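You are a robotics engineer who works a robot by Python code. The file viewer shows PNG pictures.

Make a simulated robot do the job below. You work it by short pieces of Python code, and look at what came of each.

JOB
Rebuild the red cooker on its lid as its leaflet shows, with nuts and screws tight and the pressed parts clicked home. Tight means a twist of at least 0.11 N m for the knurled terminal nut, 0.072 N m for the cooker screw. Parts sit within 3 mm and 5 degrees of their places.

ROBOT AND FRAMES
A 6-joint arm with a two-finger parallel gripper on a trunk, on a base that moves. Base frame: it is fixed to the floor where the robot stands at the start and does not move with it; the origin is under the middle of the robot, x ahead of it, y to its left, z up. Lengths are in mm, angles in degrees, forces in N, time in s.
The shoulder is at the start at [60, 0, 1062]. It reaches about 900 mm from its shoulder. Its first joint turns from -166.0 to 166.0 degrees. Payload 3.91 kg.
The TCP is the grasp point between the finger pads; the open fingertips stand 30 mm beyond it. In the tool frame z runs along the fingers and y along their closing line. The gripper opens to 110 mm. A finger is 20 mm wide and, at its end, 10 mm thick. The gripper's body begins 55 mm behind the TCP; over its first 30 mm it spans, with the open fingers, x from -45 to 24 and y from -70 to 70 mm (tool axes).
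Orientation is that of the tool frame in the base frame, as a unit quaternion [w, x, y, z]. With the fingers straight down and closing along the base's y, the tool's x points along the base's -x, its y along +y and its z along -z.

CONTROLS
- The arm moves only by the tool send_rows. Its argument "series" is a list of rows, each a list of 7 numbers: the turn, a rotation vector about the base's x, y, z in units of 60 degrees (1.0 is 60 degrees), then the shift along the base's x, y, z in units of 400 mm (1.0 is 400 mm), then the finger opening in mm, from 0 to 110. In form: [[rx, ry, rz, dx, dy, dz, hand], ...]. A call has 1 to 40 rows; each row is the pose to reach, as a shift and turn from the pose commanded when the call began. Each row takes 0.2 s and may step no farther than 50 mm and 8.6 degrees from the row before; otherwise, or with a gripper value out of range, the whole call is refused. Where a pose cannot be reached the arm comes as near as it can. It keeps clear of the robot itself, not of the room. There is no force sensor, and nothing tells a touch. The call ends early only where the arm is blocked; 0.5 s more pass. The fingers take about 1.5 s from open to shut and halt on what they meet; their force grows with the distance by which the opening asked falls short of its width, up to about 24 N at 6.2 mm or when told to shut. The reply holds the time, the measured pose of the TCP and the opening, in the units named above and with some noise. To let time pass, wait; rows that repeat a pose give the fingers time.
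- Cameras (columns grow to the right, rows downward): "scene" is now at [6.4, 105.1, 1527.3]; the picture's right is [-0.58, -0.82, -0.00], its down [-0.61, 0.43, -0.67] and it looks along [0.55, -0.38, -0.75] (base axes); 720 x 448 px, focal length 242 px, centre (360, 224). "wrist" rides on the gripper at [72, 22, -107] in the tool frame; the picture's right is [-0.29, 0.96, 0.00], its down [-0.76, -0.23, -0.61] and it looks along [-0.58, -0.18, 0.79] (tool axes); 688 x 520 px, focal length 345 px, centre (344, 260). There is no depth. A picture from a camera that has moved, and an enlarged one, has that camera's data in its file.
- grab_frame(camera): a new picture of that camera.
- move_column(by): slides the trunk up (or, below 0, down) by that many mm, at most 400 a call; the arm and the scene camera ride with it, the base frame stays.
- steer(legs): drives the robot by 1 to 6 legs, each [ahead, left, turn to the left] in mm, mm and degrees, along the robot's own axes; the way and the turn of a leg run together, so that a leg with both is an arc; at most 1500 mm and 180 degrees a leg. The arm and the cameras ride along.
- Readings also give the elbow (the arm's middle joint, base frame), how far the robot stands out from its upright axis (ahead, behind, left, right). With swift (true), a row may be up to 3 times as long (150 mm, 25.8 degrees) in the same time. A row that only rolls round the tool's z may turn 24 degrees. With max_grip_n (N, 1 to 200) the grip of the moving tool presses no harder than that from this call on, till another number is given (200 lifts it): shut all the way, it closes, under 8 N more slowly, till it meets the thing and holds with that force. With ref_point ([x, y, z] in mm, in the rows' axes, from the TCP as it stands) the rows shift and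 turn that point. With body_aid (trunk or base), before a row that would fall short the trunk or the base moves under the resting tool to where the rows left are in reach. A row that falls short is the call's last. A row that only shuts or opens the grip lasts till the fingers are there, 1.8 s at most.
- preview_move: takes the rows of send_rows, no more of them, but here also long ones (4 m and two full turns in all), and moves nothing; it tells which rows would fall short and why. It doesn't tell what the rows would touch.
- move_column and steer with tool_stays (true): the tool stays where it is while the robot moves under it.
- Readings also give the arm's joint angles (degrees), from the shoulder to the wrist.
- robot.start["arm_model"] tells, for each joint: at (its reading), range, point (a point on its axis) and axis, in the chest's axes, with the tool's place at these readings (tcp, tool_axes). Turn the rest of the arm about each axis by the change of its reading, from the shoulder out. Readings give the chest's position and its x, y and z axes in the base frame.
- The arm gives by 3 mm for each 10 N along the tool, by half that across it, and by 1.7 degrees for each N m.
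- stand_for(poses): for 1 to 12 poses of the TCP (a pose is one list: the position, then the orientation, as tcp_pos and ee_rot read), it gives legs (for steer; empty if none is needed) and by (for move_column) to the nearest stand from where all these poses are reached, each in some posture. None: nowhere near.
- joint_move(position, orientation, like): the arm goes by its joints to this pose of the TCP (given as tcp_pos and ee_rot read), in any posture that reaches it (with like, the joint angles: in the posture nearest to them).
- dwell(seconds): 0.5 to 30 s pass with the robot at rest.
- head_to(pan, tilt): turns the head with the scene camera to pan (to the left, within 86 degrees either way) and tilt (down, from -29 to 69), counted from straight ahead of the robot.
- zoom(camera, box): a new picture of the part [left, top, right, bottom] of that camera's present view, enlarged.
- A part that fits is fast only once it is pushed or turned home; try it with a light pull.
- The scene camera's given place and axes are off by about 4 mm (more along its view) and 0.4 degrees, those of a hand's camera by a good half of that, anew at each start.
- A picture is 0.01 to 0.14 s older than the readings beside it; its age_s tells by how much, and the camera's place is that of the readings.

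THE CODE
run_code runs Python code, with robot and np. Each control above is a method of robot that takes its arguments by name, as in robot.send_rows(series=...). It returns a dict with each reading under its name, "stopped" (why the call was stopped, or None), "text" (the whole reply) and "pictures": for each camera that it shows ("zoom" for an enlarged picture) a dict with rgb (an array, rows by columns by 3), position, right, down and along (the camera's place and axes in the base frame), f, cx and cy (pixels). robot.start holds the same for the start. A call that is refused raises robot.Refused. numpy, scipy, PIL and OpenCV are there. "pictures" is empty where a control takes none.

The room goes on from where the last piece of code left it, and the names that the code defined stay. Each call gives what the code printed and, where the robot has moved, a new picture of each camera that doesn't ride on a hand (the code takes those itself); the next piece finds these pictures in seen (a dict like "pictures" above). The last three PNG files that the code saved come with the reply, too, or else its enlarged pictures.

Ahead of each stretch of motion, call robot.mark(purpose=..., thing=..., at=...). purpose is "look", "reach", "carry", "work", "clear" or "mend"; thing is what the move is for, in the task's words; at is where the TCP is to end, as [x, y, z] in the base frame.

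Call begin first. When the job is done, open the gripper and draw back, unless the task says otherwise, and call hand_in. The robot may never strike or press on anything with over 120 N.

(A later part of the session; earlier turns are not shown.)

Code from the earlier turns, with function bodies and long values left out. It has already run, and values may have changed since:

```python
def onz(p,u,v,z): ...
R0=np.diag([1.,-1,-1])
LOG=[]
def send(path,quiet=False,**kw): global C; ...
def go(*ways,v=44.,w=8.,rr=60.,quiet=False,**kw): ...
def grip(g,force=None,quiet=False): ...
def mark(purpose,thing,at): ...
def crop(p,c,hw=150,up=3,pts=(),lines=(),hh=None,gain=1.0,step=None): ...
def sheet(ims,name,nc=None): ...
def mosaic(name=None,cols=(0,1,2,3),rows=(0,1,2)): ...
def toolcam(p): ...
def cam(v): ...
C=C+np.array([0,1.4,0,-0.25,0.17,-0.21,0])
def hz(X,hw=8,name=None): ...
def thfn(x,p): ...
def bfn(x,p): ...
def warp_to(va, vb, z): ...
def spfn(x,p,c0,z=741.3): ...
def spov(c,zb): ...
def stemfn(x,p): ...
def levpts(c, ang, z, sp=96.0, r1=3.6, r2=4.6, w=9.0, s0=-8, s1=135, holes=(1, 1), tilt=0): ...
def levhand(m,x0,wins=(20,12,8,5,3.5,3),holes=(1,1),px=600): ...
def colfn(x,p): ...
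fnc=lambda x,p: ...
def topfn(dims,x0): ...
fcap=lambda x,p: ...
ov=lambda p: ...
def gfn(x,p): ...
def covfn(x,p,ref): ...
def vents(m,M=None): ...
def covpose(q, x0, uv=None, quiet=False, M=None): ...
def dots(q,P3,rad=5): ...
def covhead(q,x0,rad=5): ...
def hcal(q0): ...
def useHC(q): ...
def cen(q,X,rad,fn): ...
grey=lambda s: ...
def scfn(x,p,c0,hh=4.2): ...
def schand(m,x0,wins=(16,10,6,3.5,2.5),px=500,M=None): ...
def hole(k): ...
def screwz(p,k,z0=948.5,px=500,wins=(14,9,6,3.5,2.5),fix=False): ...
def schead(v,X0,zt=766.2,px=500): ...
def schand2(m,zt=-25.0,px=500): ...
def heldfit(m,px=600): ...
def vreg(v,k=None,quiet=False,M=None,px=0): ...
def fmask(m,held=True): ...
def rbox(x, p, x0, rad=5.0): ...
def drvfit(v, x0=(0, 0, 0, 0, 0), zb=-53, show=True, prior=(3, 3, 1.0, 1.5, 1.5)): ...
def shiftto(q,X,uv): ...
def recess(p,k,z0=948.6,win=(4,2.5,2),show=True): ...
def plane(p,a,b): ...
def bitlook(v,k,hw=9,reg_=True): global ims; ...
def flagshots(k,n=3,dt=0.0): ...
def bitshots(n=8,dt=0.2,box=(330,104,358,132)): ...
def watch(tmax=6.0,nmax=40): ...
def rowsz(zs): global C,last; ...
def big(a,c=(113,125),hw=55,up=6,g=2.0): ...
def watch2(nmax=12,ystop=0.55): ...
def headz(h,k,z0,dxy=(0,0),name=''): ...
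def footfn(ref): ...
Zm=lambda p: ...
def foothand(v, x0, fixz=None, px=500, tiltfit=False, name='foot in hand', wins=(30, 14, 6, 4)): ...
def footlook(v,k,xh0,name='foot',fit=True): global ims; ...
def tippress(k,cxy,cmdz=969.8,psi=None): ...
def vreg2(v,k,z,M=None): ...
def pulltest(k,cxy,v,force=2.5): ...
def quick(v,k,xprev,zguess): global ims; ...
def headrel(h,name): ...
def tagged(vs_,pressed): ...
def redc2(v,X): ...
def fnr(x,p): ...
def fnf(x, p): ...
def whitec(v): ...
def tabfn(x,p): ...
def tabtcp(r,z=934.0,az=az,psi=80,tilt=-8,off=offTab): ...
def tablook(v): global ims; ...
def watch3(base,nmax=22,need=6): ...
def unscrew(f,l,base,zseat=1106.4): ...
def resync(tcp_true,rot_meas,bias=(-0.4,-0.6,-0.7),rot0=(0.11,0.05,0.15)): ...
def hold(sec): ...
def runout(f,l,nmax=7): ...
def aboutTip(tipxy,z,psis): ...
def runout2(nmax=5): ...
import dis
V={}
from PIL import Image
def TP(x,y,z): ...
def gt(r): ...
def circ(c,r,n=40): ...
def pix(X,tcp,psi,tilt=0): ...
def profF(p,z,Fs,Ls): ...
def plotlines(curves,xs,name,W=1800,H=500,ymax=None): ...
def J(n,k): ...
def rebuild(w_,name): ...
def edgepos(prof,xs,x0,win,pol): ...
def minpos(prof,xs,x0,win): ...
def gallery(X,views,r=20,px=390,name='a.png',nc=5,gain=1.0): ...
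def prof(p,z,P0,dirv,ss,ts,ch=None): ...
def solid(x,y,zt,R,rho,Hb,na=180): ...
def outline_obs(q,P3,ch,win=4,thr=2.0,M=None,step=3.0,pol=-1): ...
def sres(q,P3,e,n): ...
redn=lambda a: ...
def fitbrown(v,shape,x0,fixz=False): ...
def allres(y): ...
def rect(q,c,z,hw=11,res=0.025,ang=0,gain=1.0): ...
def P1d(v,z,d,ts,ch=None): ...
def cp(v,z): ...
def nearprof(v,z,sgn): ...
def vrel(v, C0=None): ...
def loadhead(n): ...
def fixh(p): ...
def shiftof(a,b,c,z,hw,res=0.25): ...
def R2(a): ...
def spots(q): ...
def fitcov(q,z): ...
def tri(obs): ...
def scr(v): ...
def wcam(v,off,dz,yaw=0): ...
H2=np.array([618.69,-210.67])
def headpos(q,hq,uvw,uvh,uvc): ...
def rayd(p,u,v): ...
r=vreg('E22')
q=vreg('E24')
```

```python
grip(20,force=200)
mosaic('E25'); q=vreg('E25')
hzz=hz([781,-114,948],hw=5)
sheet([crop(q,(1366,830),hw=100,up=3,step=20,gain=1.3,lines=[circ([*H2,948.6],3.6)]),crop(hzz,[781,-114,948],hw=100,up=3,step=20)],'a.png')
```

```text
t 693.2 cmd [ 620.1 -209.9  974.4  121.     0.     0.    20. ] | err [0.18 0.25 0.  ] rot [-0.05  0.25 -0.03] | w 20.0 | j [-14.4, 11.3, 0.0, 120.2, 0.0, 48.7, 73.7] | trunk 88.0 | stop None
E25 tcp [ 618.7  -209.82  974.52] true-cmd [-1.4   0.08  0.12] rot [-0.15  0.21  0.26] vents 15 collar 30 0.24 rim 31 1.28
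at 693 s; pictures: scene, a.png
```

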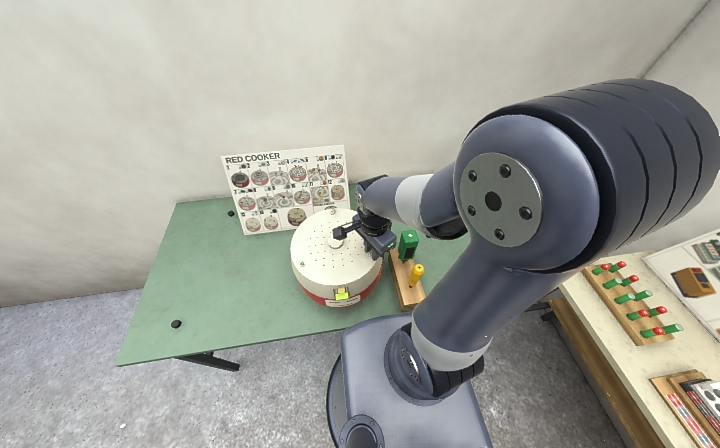

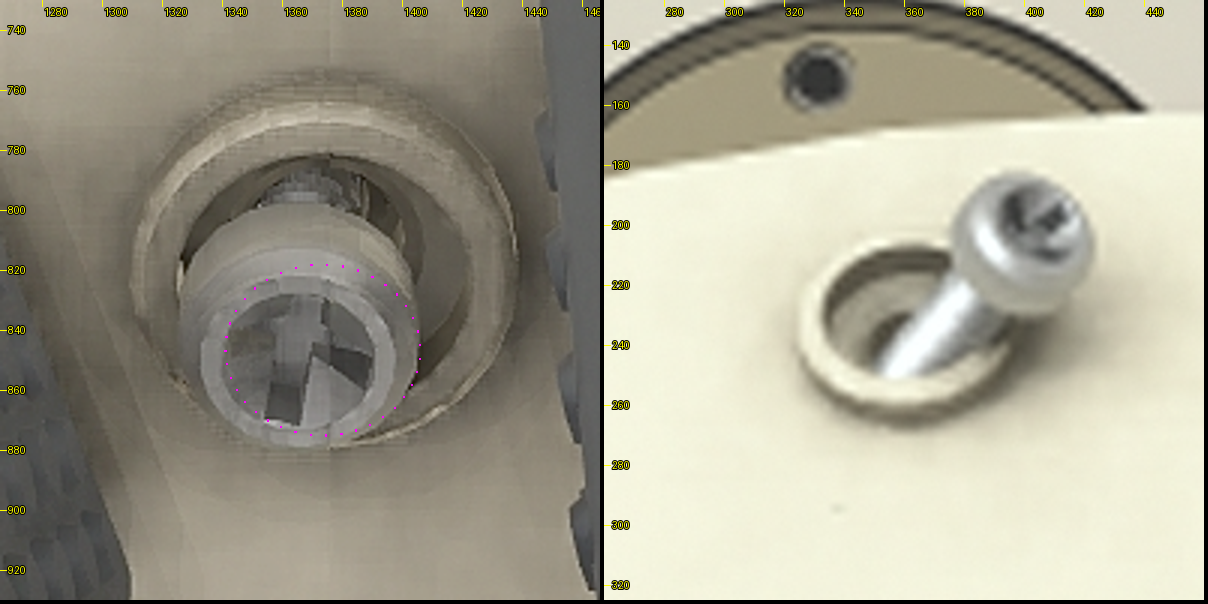

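```python
H0=np.array(hole(0)[:2]); c=onz(hzz,361,232,943.2)
for z in (954,954.5,955.5): d=(onz(hzz,404,198.5,z)-c)[:2]; print(z,np.round(d,2),np.hypot(*d),np.degrees(np.arctan2(d[1],d[0])))
d=(onz(hzz,404,198.5,954.5)-c)[:2]; az=np.degrees(np.arctan2(d[1],d[0]))%360; ul=d/np.linalg.norm(d)
ps=az-90; print(ps)
tg=H0+np.array([0.4,-0.2])
mark('mend','cooker screw, set upright in its hole',[tg[0],tg[1],977.5])
go(dict(z=998,v=16),dict(f=tg[0]-14,l=tg[1]-8,z=1008,psi=ps,g=38,v=36),dict(f=tg[0],l=tg[1],z=996,v=8),rr=12)
mosaic('E26'); q=vreg('E26')
sheet([crop(q,(1376,780),hw=330,up=1,step=100)],'a.png')
```

```text
954 [-1.69 -9.17] 9.32104427010265 -100.41813653530006
954.5 [-2.1  -9.18] 9.414551112430386 -102.87948418096592
955.5 [-2.92 -9.2 ] 9.652023678216596 -107.6373786992056
167.1205158190341
t 696.2 cmd [ 782.39 -113.21  996.    167.12    0.      0.     38.  ] | err [-0.27  0.28 -0.5 ] rot [-0.24  0.09 -0.25] | w 37.4 | j [-20.9, 33.0, 0.0, 84.6, -0.1, 62.4, 34.4] | trunk 88.0 | stop None
E26 tcp [ 780.89 -113.97  995.49] true-cmd [-1.5  -0.76 -0.51] rot [-0.2   0.11  0.01] vents 15 collar 28 0.45 rim 69 0.85
at 696 s; pictures: scene, a.png
```

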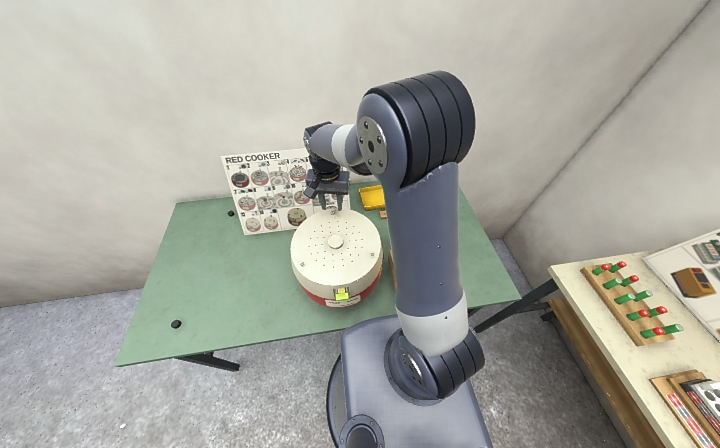

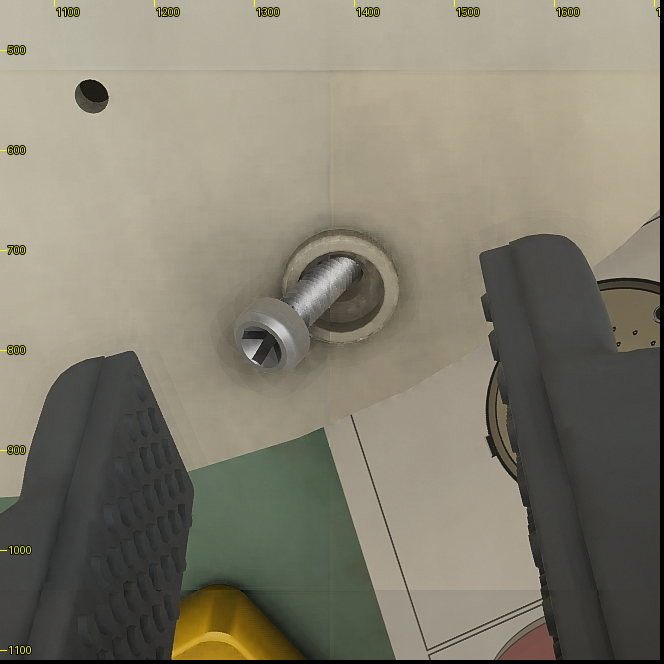

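```python
h2=dict(hzz); h2['position']=hzz['position']+(np.r_[H0,943.2]-c)
X,e=tri([(q,(1306,798.5)),(h2,(404,198.5))]); d=X[:2]-H0; print(np.round(X-np.r_[H0,0],2),e,np.degrees(np.arctan2(d[1],d[0]))%360-90)
ps=np.degrees(np.arctan2(d[1],d[0]))%360-90
go(dict(f=C[0]+0.4,l=C[1]+0.8,z=977.6,psi=ps,v=6))
mosaic('E27'); q=vreg('E27')
sheet([crop(q,(1376,800),hw=330,up=1,step=100)],'a.png')
```

```text
[ -3.63  -9.13 956.21] [array([-0.3,  1.1]), array([-0.5,  0.4])] 158.34156202213228
t 697.8 cmd [ 782.79 -112.41  977.6   158.34    0.      0.     38.  ] | err [0.44 0.16 0.5 ] rot [-0.01  0.23 -0.01] | w 37.4 | j [-21.0, 34.8, 0.0, 85.2, 0.1, 60.1, 42.9] | trunk 88.0 | stop None
E27 tcp [ 781.56 -111.77  978.03] true-cmd [-1.23  0.65  0.43] rot [-0.09  0.3   0.29] vents 17 collar 28 0.20 rim 64 0.82
at 698 s; pictures: scene, a.png
```

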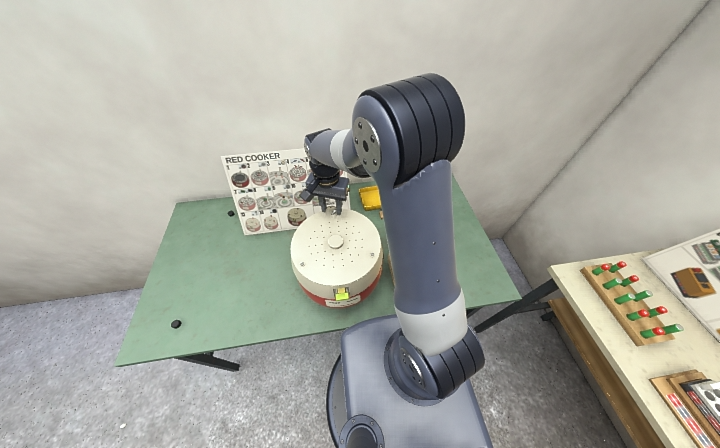

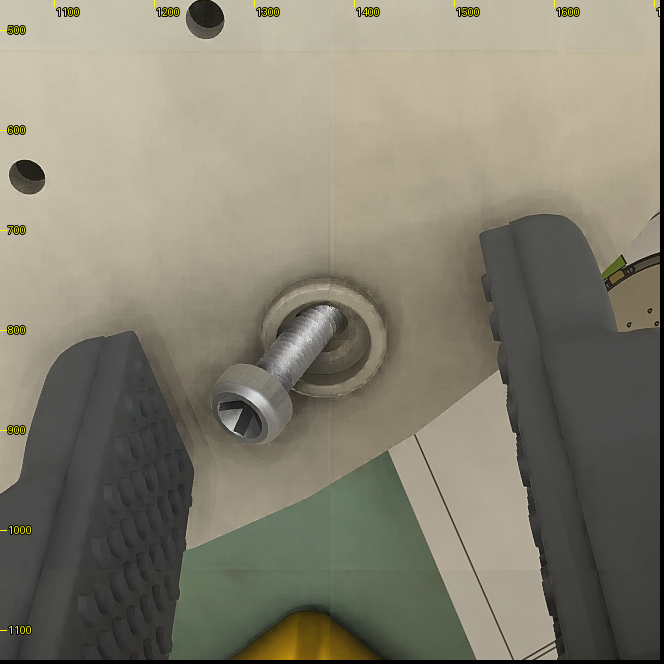

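```python
path=[]
for i,g in enumerate((33,29,25,21,17,13,0)):
    c=C.copy(); c[1]-=0.7*min(1,(i+1)/3); c[6]=g; path.append(c)
send(path,max_grip_n=10)
mosaic('E28'); q=vreg('E28')
sheet([crop(q,(1366,830),hw=100,up=4,step=20,gain=1.3,lines=[circ([*H0,957.6],3.6),circ([*H0,939.1],3.25),circ([*H0,943.2],5.57)])],'a.png')
```

```text
t 700.4 cmd [ 782.79 -113.11  977.6   158.34    0.      0.      0.  ] | err [-1.25 -0.23 -0.2 ] rot [ 0.    0.   -0.01] | w 0.2 | j [-20.9, 34.7, 0.0, 85.6, 0.1, 59.6, 42.8] | trunk 88.0 | stop None
E28 tcp [ 781.16 -112.68  977.44] true-cmd [-1.63  0.43 -0.16] rot [-0.05  0.09  0.3 ] vents 16 collar 0 0.00 rim 65 0.48
at 700 s; pictures: scene, a.png
```

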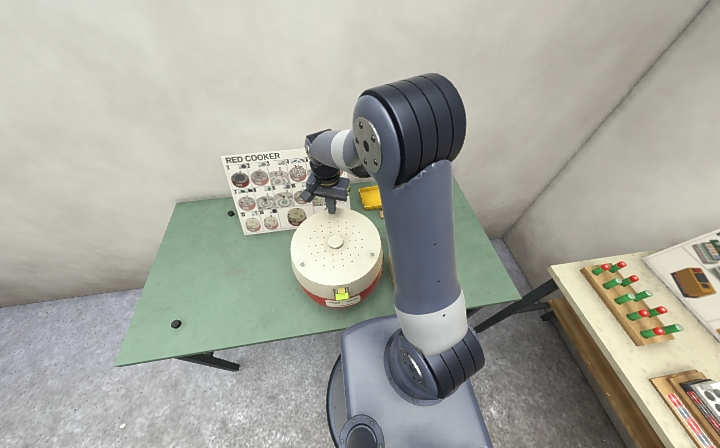

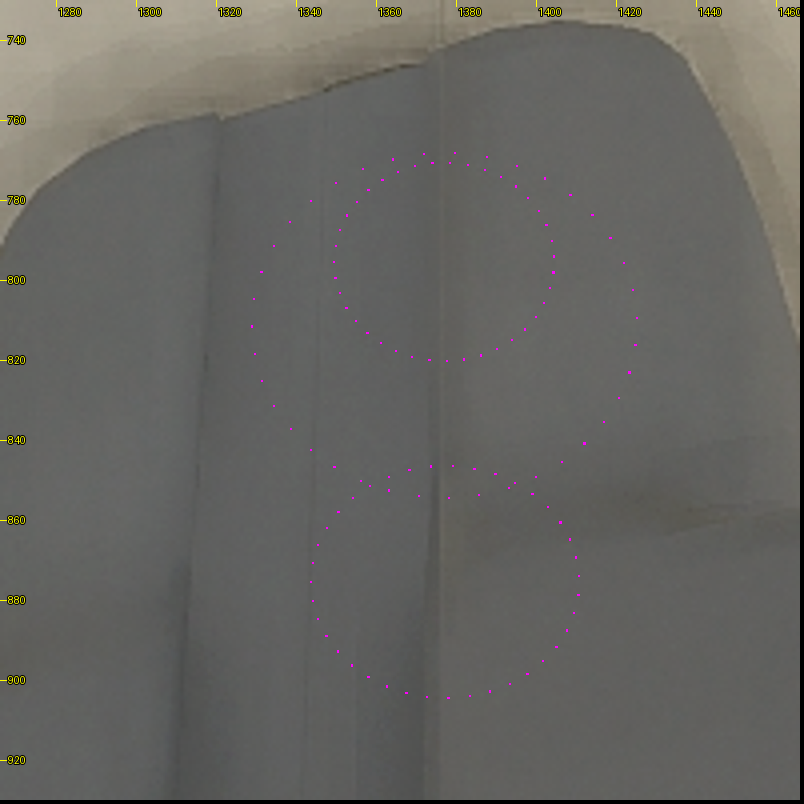

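```python
hzz=hz([781,-114,945],hw=7)
Image.fromarray(V['E28']['rgb']).resize((1376,780)).save('w.png')
Image.fromarray(hzz['rgb']).resize((1080,672)).save('h.png')
```

```text
at 700 s; pictures: w.png, h.png
```

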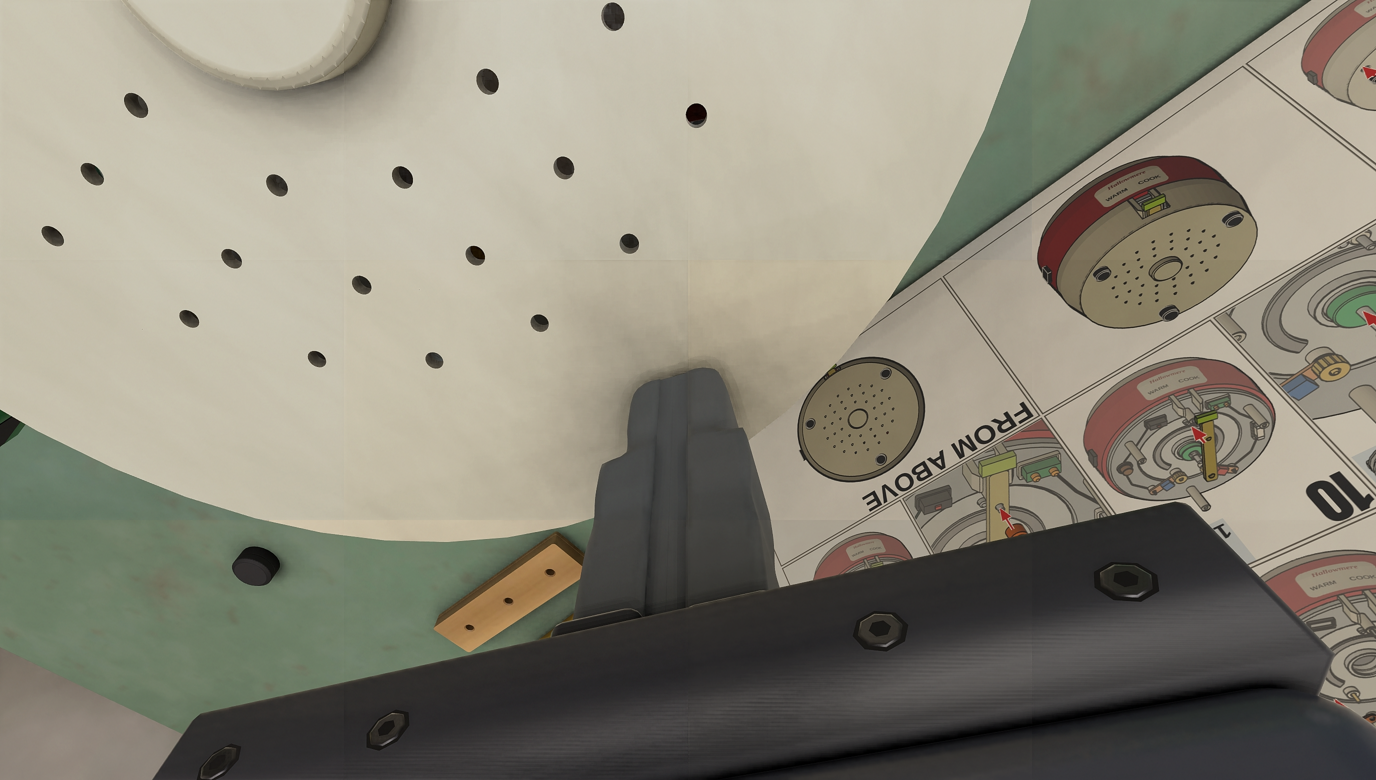

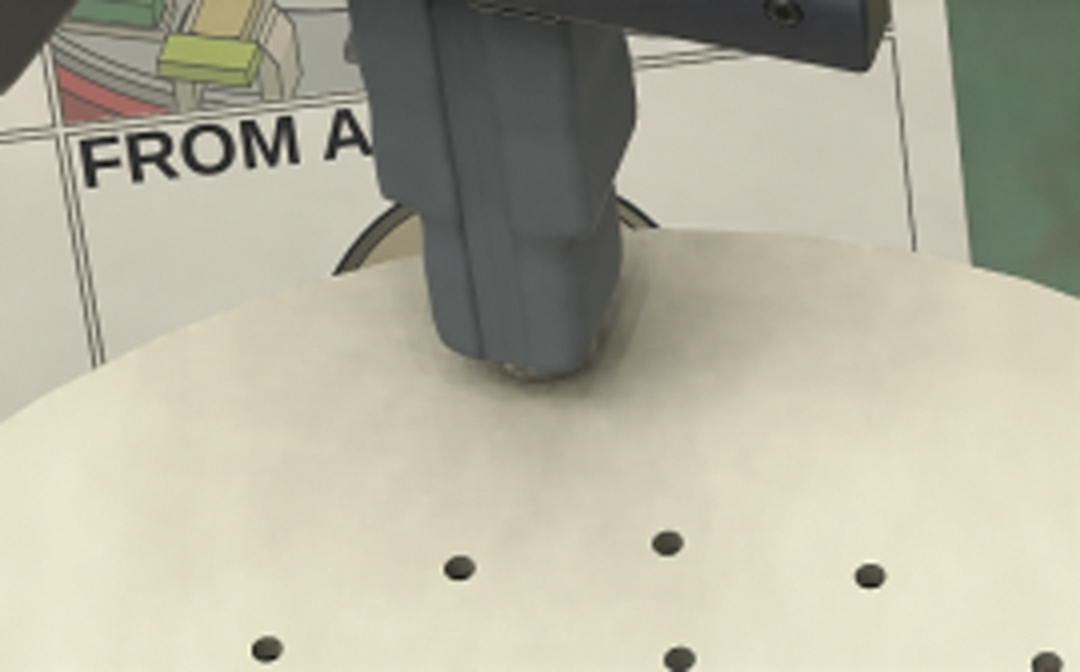

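```python
mark('mend','electric driver',[647.9,-326,915])
go(dict(z=984,v=6),dict(z=1004,g=20,v=14),max_grip_n=200)
mosaic('E29'); q=vreg('E29')
hzz=hz([781,-114,945],hw=5)
sheet([crop(q,[*H0,946],hw=100,up=3,step=20,gain=1.3,lines=[circ([*H0,948.6],3.6)]),crop(hzz,[781,-114,946],hw=100,up=3,step=20)],'a.png')
```

```text
t 701.7 cmd [ 782.79 -113.11 1004.    158.34    0.      0.     20.  ] | err [ 0.14 -0.76  1.2 ] rot [-0.01  0.11 -0.01] | w 20.0 | j [-20.9, 32.4, 0.0, 83.8, 0.0, 63.8, 42.9] | trunk 88.0 | stop None
E29 tcp [ 781.72 -113.09 1004.34] true-cmd [-1.07  0.02  0.34] rot [-0.1   0.12  0.31] vents 16 collar 29 0.31 rim 74 0.76
at 702 s; pictures: scene, a.png
```

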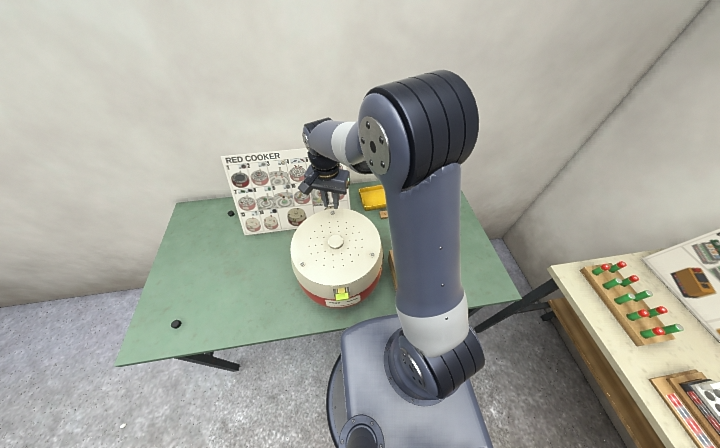

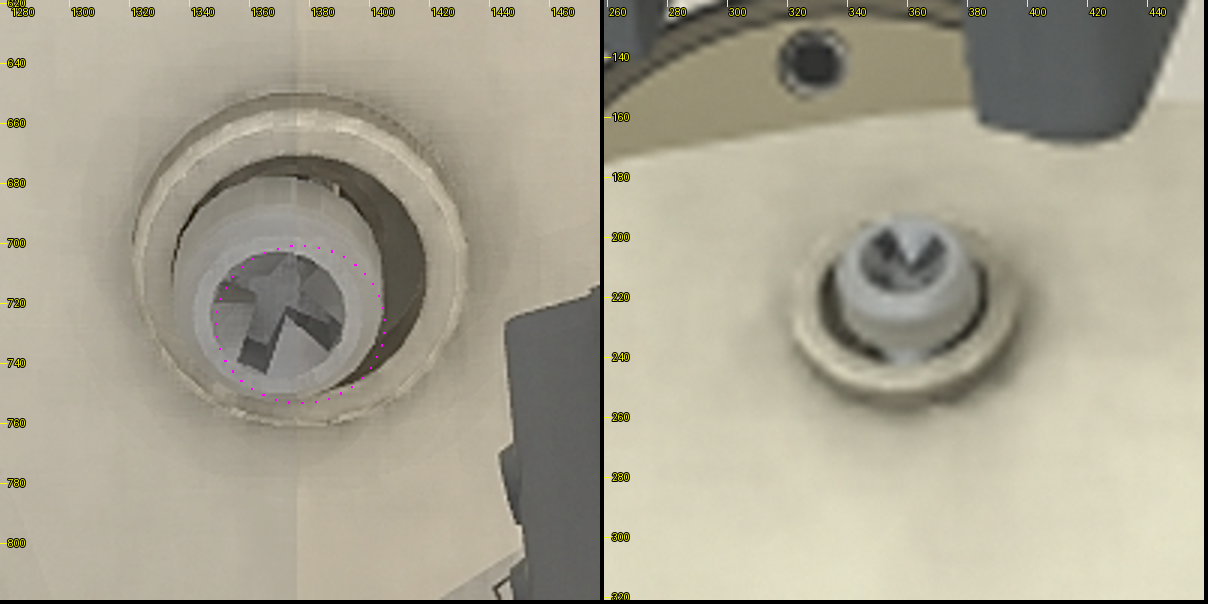

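```python
go(dict(f=660,l=-306,z=1016,psi=96,g=56,v=40),dict(f=648.2,l=-326.0,z=1003,psi=90.8,v=12),rr=14)
mosaic('E30'); q=cam('E30')
def box(c,z,hf,hl,yaw=0.8):
    P_=np.array([[-hf,-hl],[hf,-hl],[hf,hl],[-hf,hl],[-hf,-hl]]); Q=np.vstack([np.linspace(P_[i],P_[i+1],12) for i in range(4)])
    return np.c_[Q@R2(yaw).T+c[:2],np.full(len(Q),z)]
sheet([crop(q,(1376,720),hw=450,up=1,step=100,gain=1.3,lines=[box(np.array([648.0,-326.3]),967,20.55,20.55),circ([648,-326.3,813.2],5.5)])],'a.png')
```

```text
t 704.7 cmd [ 648.2 -326.  1003.    90.8    0.     0.    56. ] | err [-1.12 -2.09 -0.6 ] rot [-0.1   0.06 -0.2 ] | w 56.0 | j [9.4, 10.8, 0.0, 114.3, 0.0, 54.9, 80.4] | trunk 88.0 | stop None
at 705 s; pictures: scene, a.png
```

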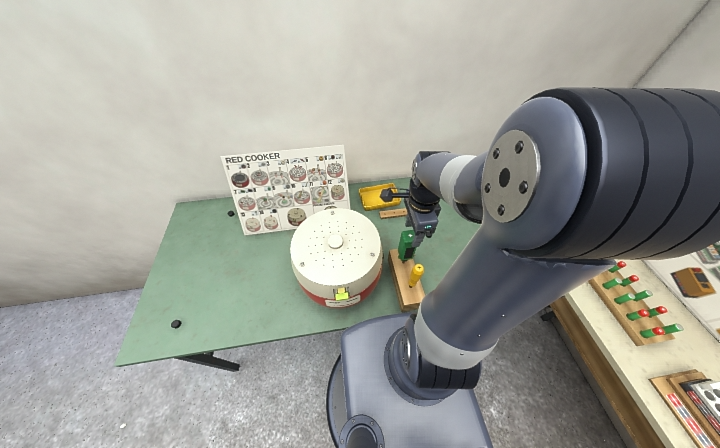

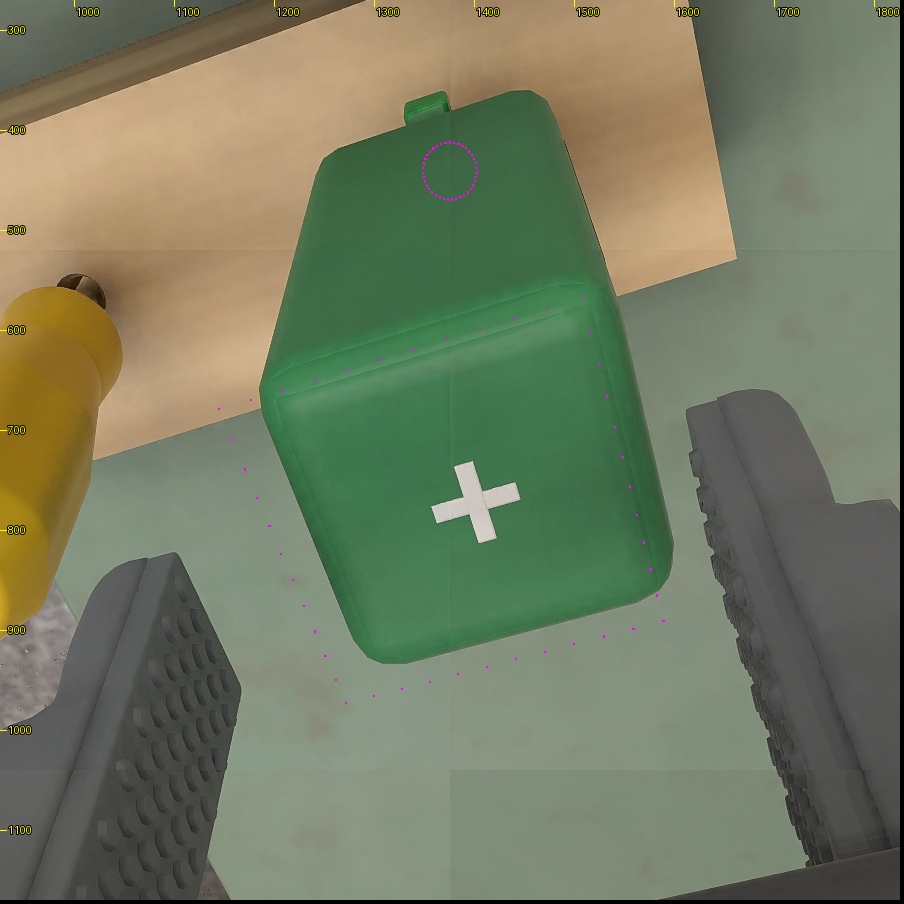

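```python
T_=onz(q,1402,771.5,967.1); print(T_, q['tcp'], onz(q,1428,372,851)) 
a_,b_=onz(q,1359,785,967.1),onz(q,1444,761,967.1); print('yaw',np.degrees(np.arctan2(*(b_-a_)[1::-1])))
```

```text
[ 651.25 -324.68  967.1 ] [ 647.24 -327.14 1002.88] [ 662.45 -308.9   851.  ]
yaw 0.8351607397070389
at 705 s; pictures: none, as the robot has not moved
```

```python
go(dict(f=649.8,l=-325.6,z=985,v=12),dict(f=649.3,z=922,v=22),dict(z=913.2,v=4))
mosaic('E31'); q=cam('E31'); print(q['tcp'])
sheet([crop(V['E31'],(1376,800),hw=520,up=1,step=100,gain=1.3)],'a.png')
```

```text
t 706.8 cmd [ 649.3 -325.6  913.2   90.8    0.     0.    56. ] | err [-0.72 -0.38  1.1 ] rot [-0.1   0.06 -0.2 ] | w 56.0 | j [9.3, 24.0, 0.0, 119.5, -0.1, 36.5, 80.5] | trunk 88.0 | stop None
[ 648.6  -325.74  913.74]
at 707 s; pictures: scene, a.png
```

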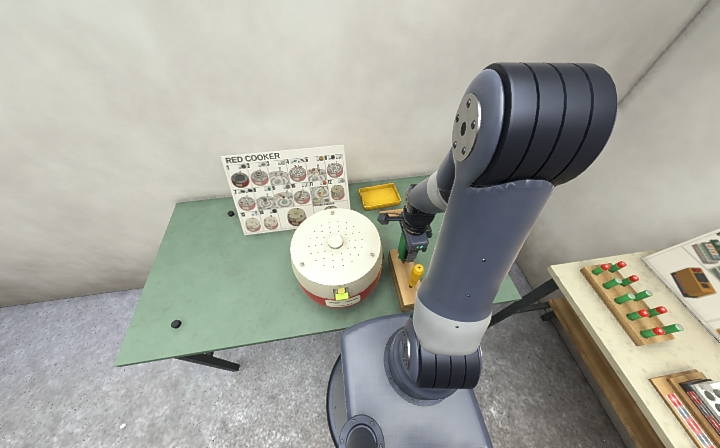

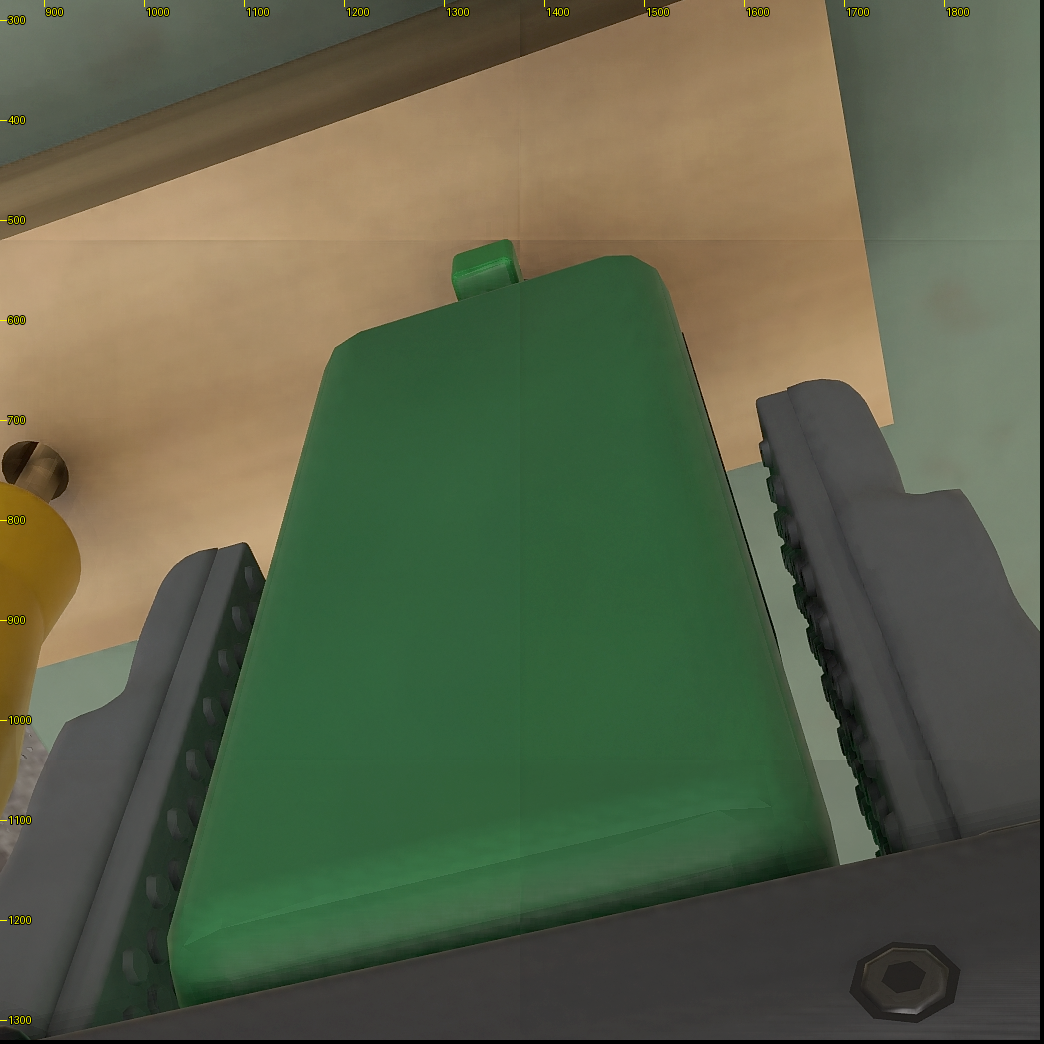

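```python
go(dict(f=649.2,l=-324.2,z=912.4,g=48,v=1.0))
grip(30,force=200)
mosaic('E32')
mark('mend','cooker screw (right), drive tight',[618.7,-210.7,1106])
go(dict(z=940,v=10),dict(z=1128,v=34),dict(f=622,l=-220,z=1132,v=34),dict(f=618.9,l=-210.5,z=1122,v=8),rr=14)
ims=[]
mosaic('E33')
hzz=hz([618.7,-210.7,952],hw=7)
sheet([crop(V['E33'],(1376,520),hw=140,up=3,step=20,gain=1.1),Image.fromarray(hzz['rgb']).resize((1080,672))],'a.png')
```

```text
t 708.0 cmd [ 649.2 -324.2  912.4   90.8    0.     0.    48. ] | err [ 0.76 -0.29  0.4 ] rot [-0.04  0.16 -0.2 ] | w 49.0 | j [9.1, 24.2, 0.0, 119.3, -0.2, 36.5, 80.8] | trunk 88.0 | stop None
t 708.6 cmd [ 649.2 -324.2  912.4   90.8    0.     0.    30. ] | err [ 0.67 -0.56  0.7 ] rot [-0.2   0.12 -0.2 ] | w 41.8 | j [9.0, 24.2, 0.0, 119.4, -0.2, 36.4, 80.9] | trunk 88.0 | stop None
t 711.7 cmd [ 618.9 -210.5 1122.    90.8    0.     0.    30. ] | err [-1.33 -0.64  0.3 ] rot [-0.2   0.12 -0.2 ] | w 41.8 | j [-14.3, -3.5, 0.0, 104.9, -0.1, 78.7, 104.0] | trunk 88.0 | stop None
at 712 s; pictures: scene
```

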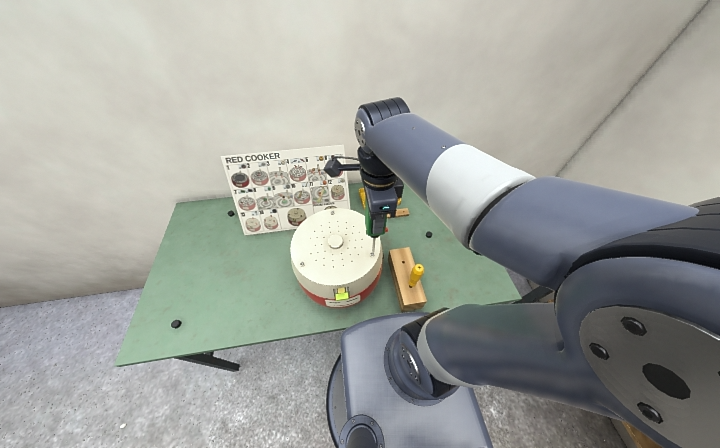

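```python
sheet([crop(V['E33'],(1376,520),hw=110,up=3,step=20,gain=1.1),crop(V['m0'],(1376,520),hw=110,up=3,step=20,gain=1.1),crop(hzz,[618.7,-210.7,955],hw=110,up=3,step=20)],'a.png')
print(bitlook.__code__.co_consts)
```

```text
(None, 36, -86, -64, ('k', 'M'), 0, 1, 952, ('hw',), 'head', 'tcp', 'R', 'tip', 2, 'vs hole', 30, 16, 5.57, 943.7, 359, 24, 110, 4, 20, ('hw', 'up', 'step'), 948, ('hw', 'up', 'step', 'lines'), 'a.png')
at 712 s; pictures: a.png
```

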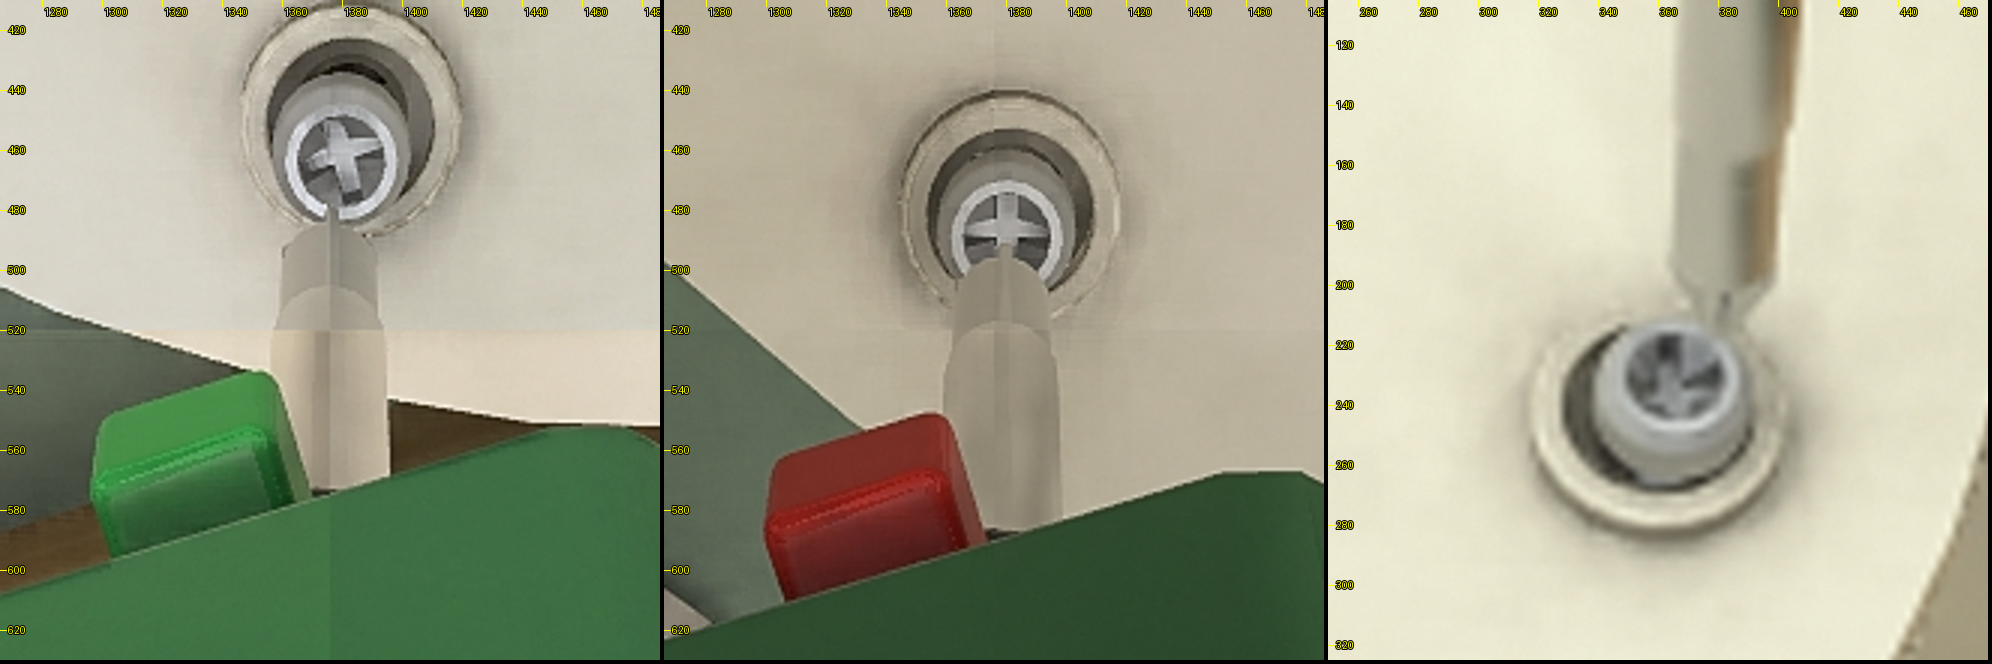

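```python
pt_=toolcam(V['E33']); o=R0@onz(pt_,1375.8,487.7,-165.3); print(o); offT=np.array(o)
def cmask(v):
    return None
ims=[]
bitlook('E34',2)
```

```text
[ -1.24   0.12 165.3 ]
E34 tcp [ 616.57 -212.21 1121.73] true-cmd [-2.33 -1.71 -0.27] rot [0.08 0.07 0.05] vents 11 collar 0 0.00 rim 66 0.35
tip [ 616.52 -213.23  956.43] vs hole [-2.18 -2.56 15.73]
at 712 s; pictures: a.png
```

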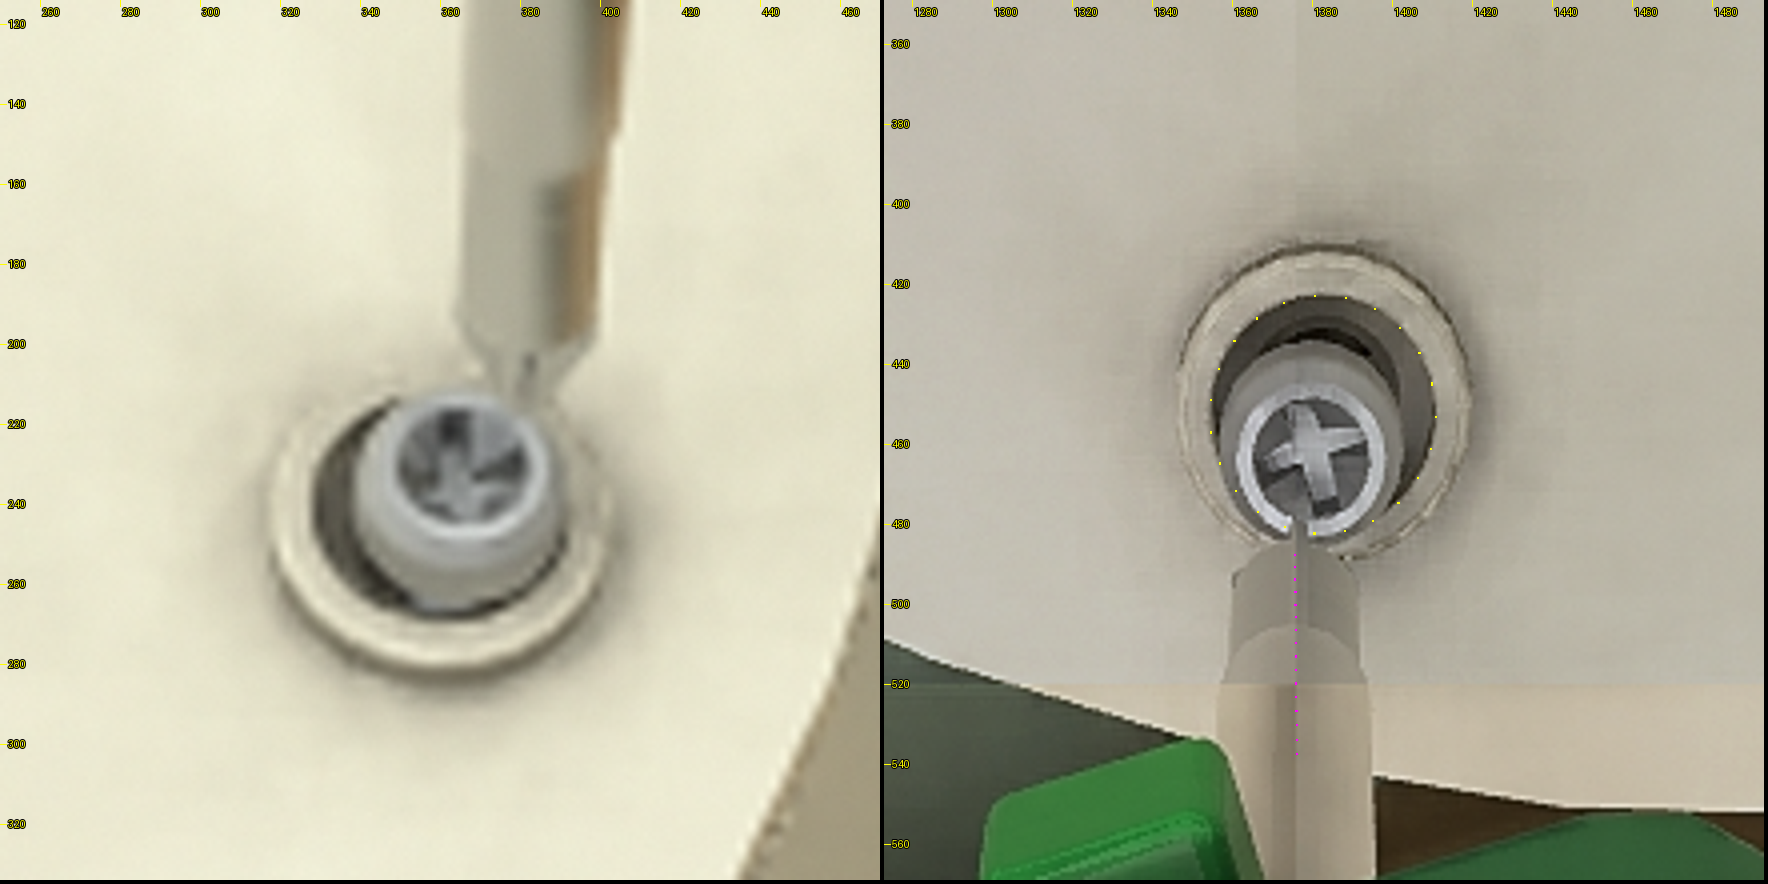

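```python
for i in range(236,254):
    l=LOG[i]; print(i,np.round(l[0][[0,1,2,3,4,6]],1),np.round(l[1],1),np.round(l[2],2),l[3],l[5])
dis.dis(watch2)
```

```text
.4
246 [ 615.5  -17.8 1115.9   90.8    0.    30. ] [ 617.1  -18.4 1115.5] [-0.22 -0.14  0.11] 42.0 466.2
247 [ 615.5  -18.1 1102.    90.8    0.    30. ] [ 617.8  -19.3 1107. ] [-0.26  0.02  0.11] 42.0 469.7
248 [ 615.5  -18.1 1118.    90.8    0.    30. ] [ 617.5  -17.6 1116.6] [-0.22 -0.14  0.11] 42.0 471.1
249 [ 615.3  -18.1 1102.    90.8    0.    30. ] [ 616.9  -18.1 1105.6] [-0.1   0.06  0.11] 42.0 472.6
250 [ 615.3  -18.1 1106.5   90.8    0.    30. ] [ 616.7  -18.  1105.8] [-0.22 -0.14  0.11] 42.0 474.0
251 [ 781.9 -111.3 1121.8   90.8    0.    30. ] [ 783.  -110.6 1119.9] [-0.22 -0.14  0.11] 42.0 476.7
252 [ 782.3 -110.9 1102.    90.8    0.    30. ] [ 783.2 -110.7 1106.6] [-0.12 -0.2   0.11] 42.0 480.9
253 [ 782.3 -110.9 1106.8   90.8    0.    30. ] [ 783.4 -111.1 1106.9] [-0.06 -0.1   0.11] 42.0 483.1
  1           RESUME                   0

  2           BUILD_LIST               0
              STORE_FAST               2 (out)
              BUILD_LIST               0
              STORE_FAST               3 (log)
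              LOAD_GLOBAL              1 (Rof + NULL)
              LOAD_GLOBAL              2 (C)
              LOAD_CONST               1 (3)
              LOAD_CONST               2 (6)
              BINARY_SLICE
              CALL_FUNCTION_EX         0
              LOAD_GLOBAL              4 (RC)
              BINARY_OP                4 (@)
              STORE_FAST               4 (Rc)
              LOAD_CONST               3 (0)
              STORE_FAST               5 (hits)

  3           LOAD_GLOBAL              7 (range + NULL)
              LOAD_FAST                0 (nmax)
              CALL                     1
              GET_ITER
      L1:     EXTENDED_ARG             1
              FOR_ITER               339 (to L3)
              STORE_FAST               6 (i)

  4           LOAD_GLOBAL              8 (robot)
              LOAD_ATTR               11 (zoom + NULL|self)
              LOAD_CONST               4 ('wrist')
              BUILD_LIST               0
              LOAD_CONST               5 ((310, 95, 378, 146))
              LIST_EXTEND              1
              LOAD_CONST               6 (('camera', 'box'))
              CALL_KW                  2
              LOAD_CONST               7 ('pictures')
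              BINARY_SUBSCR
              LOAD_CONST               8 ('zoom')
              BINARY_SUBSCR
              STORE_FAST               7 (z)
              LOAD_GLOBAL             13 (toW + NULL)
              LOAD_FAST                7 (z)
              CALL                     1
              STORE_FAST               8 (q)
              LOAD_GLOBAL             14 (np)
              LOAD_ATTR               16 (c_)
              LOAD_FAST                8 (q)
              LOAD_CONST               9 ('right')
              BINARY_SUBSCR
              LOAD_FAST                8 (q)
              LOAD_CONST              10 ('down')
              BINARY_SUBSCR
              LOAD_FAST                8 (q)
              LOAD_CONST              11 ('along')
              BINARY_SUBSCR
              BUILD_TUPLE              3
              BINARY_SUBSCR
              STORE_FAST               9 (Rk)

  5           LOAD_FAST                8 (q)
              LOAD_CONST              12 ('position')
              BINARY_SUBSCR
              LOAD_FAST                9 (Rk)
              LOAD_GLOBAL              4 (RC)
              LOAD_ATTR               18 (T)
              BINARY_OP                4 (@)
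              LOAD_GLOBAL             20 (TC)
              BINARY_OP                4 (@)
              BINARY_OP               10 (-)
              STORE_FAST              10 (tcp)

  6           LOAD_FAST                3 (log)
              LOAD_ATTR               23 (append + NULL|self)
              LOAD_GLOBAL             14 (np)
              LOAD_ATTR               24 (r_)
              LOAD_FAST                6 (i)
              LOAD_GLOBAL             14 (np)
              LOAD_ATTR               27 (degrees + NULL|self)
              LOAD_GLOBAL             28 (Rot)
              LOAD_ATTR               31 (from_matrix + NULL|self)
              LOAD_FAST_LOAD_FAST    148 (Rk, Rc)
              LOAD_ATTR               18 (T)
              BINARY_OP                4 (@)
              CALL                     1
              LOAD_ATTR               33 (as_rotvec + NULL|self)
              CALL                     0
              CALL                     1
              LOAD_FAST               10 (tcp)
              LOAD_GLOBAL              2 (C)
              LOAD_CONST               0 (None)
              LOAD_CONST               1 (3)
              BINARY_SLICE
              BINARY_OP               10 (-)
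              LOAD_FAST                7 (z)
              LOAD_ATTR               35 (get + NULL|self)
              LOAD_CONST              13 ('age_s')
              LOAD_CONST               3 (0)
              CALL                     2
              BUILD_TUPLE              4
              BINARY_SUBSCR
              CALL                     1
              POP_TOP

  7           LOAD_FAST                7 (z)
              LOAD_CONST              14 ('rgb')
              BINARY_SUBSCR
              STORE_FAST_LOAD_FAST   187 (a, a)
              LOAD_ATTR               36 (shape)
              LOAD_CONST               0 (None)
              LOAD_CONST              15 (2)
              BINARY_SLICE
              UNPACK_SEQUENCE          2
              STORE_FAST_STORE_FAST  205 (H_, W_)
              LOAD_FAST                2 (out)
              LOAD_ATTR               23 (append + NULL|self)
              LOAD_FAST_LOAD_FAST    188 (a, H_)
              LOAD_CONST              15 (2)
              BINARY_OP                2 (//)
              LOAD_CONST              16 (100)
              BINARY_OP               10 (-)
              LOAD_FAST               12 (H_)
              LOAD_CONST              15 (2)
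              BINARY_OP                2 (//)
              LOAD_CONST              17 (130)
              BINARY_OP                0 (+)
              BUILD_SLICE              2
              LOAD_FAST               13 (W_)
              LOAD_CONST              15 (2)
              BINARY_OP                2 (//)
              LOAD_CONST              18 (110)
              BINARY_OP               10 (-)
              LOAD_FAST               13 (W_)
              LOAD_CONST              15 (2)
              BINARY_OP                2 (//)
              LOAD_CONST              19 (120)
              BINARY_OP                0 (+)
              BUILD_SLICE              2
              BUILD_TUPLE              2
              BINARY_SUBSCR
              LOAD_ATTR               39 (copy + NULL|self)
              CALL                     0
              CALL                     1
              POP_TOP

  8           LOAD_FAST_LOAD_FAST     83 (hits, log)
              LOAD_CONST              20 (-1)
              BINARY_SUBSCR
              LOAD_CONST               1 (3)
              BINARY_SUBSCR
              LOAD_FAST                1 (ystop)
              COMPARE_OP             132 (>)
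              BINARY_OP               13 (+=)
              STORE_FAST               5 (hits)

  9           LOAD_FAST                5 (hits)
              LOAD_CONST               1 (3)
              COMPARE_OP             188 (bool(>=))
              POP_JUMP_IF_TRUE         3 (to L2)
              EXTENDED_ARG             1
              JUMP_BACKWARD          340 (to L1)
      L2:     POP_TOP
              JUMP_FORWARD             2 (to L4)

  3   L3:     END_FOR
              POP_TOP

 10   L4:     LOAD_FAST                2 (out)
              LOAD_GLOBAL             14 (np)
              LOAD_ATTR               41 (array + NULL|self)
              LOAD_FAST                3 (log)
              CALL                     1
              BUILD_TUPLE              2
              RETURN_VALUE
at 712 s; pictures: none, as the robot has not moved
```

```python
for i in range(236,247):
    l=LOG[i]; print(i,np.round(l[0][[0,1,2,3,4,6]],1),np.round(l[1],1),np.round(l[2],2),l[3],l[5])
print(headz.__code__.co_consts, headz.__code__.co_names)
```

```text
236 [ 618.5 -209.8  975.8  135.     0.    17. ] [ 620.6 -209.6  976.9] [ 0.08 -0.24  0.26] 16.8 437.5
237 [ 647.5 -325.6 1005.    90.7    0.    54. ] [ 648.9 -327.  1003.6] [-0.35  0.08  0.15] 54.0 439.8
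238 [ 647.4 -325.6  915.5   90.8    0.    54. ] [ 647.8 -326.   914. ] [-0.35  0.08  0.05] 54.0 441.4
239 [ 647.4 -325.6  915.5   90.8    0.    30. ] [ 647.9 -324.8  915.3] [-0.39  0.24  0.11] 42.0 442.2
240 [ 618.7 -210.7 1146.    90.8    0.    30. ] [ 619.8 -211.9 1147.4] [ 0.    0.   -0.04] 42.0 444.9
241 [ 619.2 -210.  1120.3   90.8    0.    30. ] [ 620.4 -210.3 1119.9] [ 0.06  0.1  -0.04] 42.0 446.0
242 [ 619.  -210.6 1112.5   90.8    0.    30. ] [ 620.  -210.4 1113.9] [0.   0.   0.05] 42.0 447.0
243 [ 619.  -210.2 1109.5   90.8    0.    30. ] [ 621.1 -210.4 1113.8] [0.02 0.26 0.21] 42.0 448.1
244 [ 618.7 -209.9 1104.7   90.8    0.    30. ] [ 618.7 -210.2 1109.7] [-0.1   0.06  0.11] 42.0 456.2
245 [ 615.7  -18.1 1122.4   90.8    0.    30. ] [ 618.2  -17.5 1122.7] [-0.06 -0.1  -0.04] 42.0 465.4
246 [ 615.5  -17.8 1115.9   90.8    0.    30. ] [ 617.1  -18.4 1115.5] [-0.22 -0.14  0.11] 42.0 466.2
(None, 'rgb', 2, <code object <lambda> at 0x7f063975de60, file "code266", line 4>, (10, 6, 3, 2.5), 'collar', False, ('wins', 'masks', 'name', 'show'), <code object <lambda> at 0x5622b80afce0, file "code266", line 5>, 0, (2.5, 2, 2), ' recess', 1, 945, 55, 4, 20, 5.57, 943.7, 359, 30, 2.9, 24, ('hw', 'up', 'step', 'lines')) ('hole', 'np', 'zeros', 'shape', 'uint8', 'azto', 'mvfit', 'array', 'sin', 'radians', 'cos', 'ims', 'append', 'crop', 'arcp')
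at 712 s; pictures: none, as the robot has not moved
```

```python
go(dict(f=620.0,l=-209.3,z=1116.3,v=2.5))
ims=[]
bitlook('E35',2)
```

```text
t 712.8 cmd [ 620.  -209.3 1116.3   90.8    0.     0.    30. ] | err [-1.69  1.11  0.9 ] rot [-0.2   0.12 -0.2 ] | w 41.8 | j [-14.8, -2.9, 0.0, 105.4, -0.1, 77.6, 104.6] | trunk 88.0 | stop None
E35 tcp [ 617.76 -209.1  1116.46] true-cmd [-2.24  0.2   0.16] rot [0.08 0.08 0.06] vents 13 collar 0 0.00 rim 65 0.49
tip [ 617.68 -210.12  951.16] vs hole [-1.01  0.54 10.46]
at 713 s; pictures: scene, a.png
```

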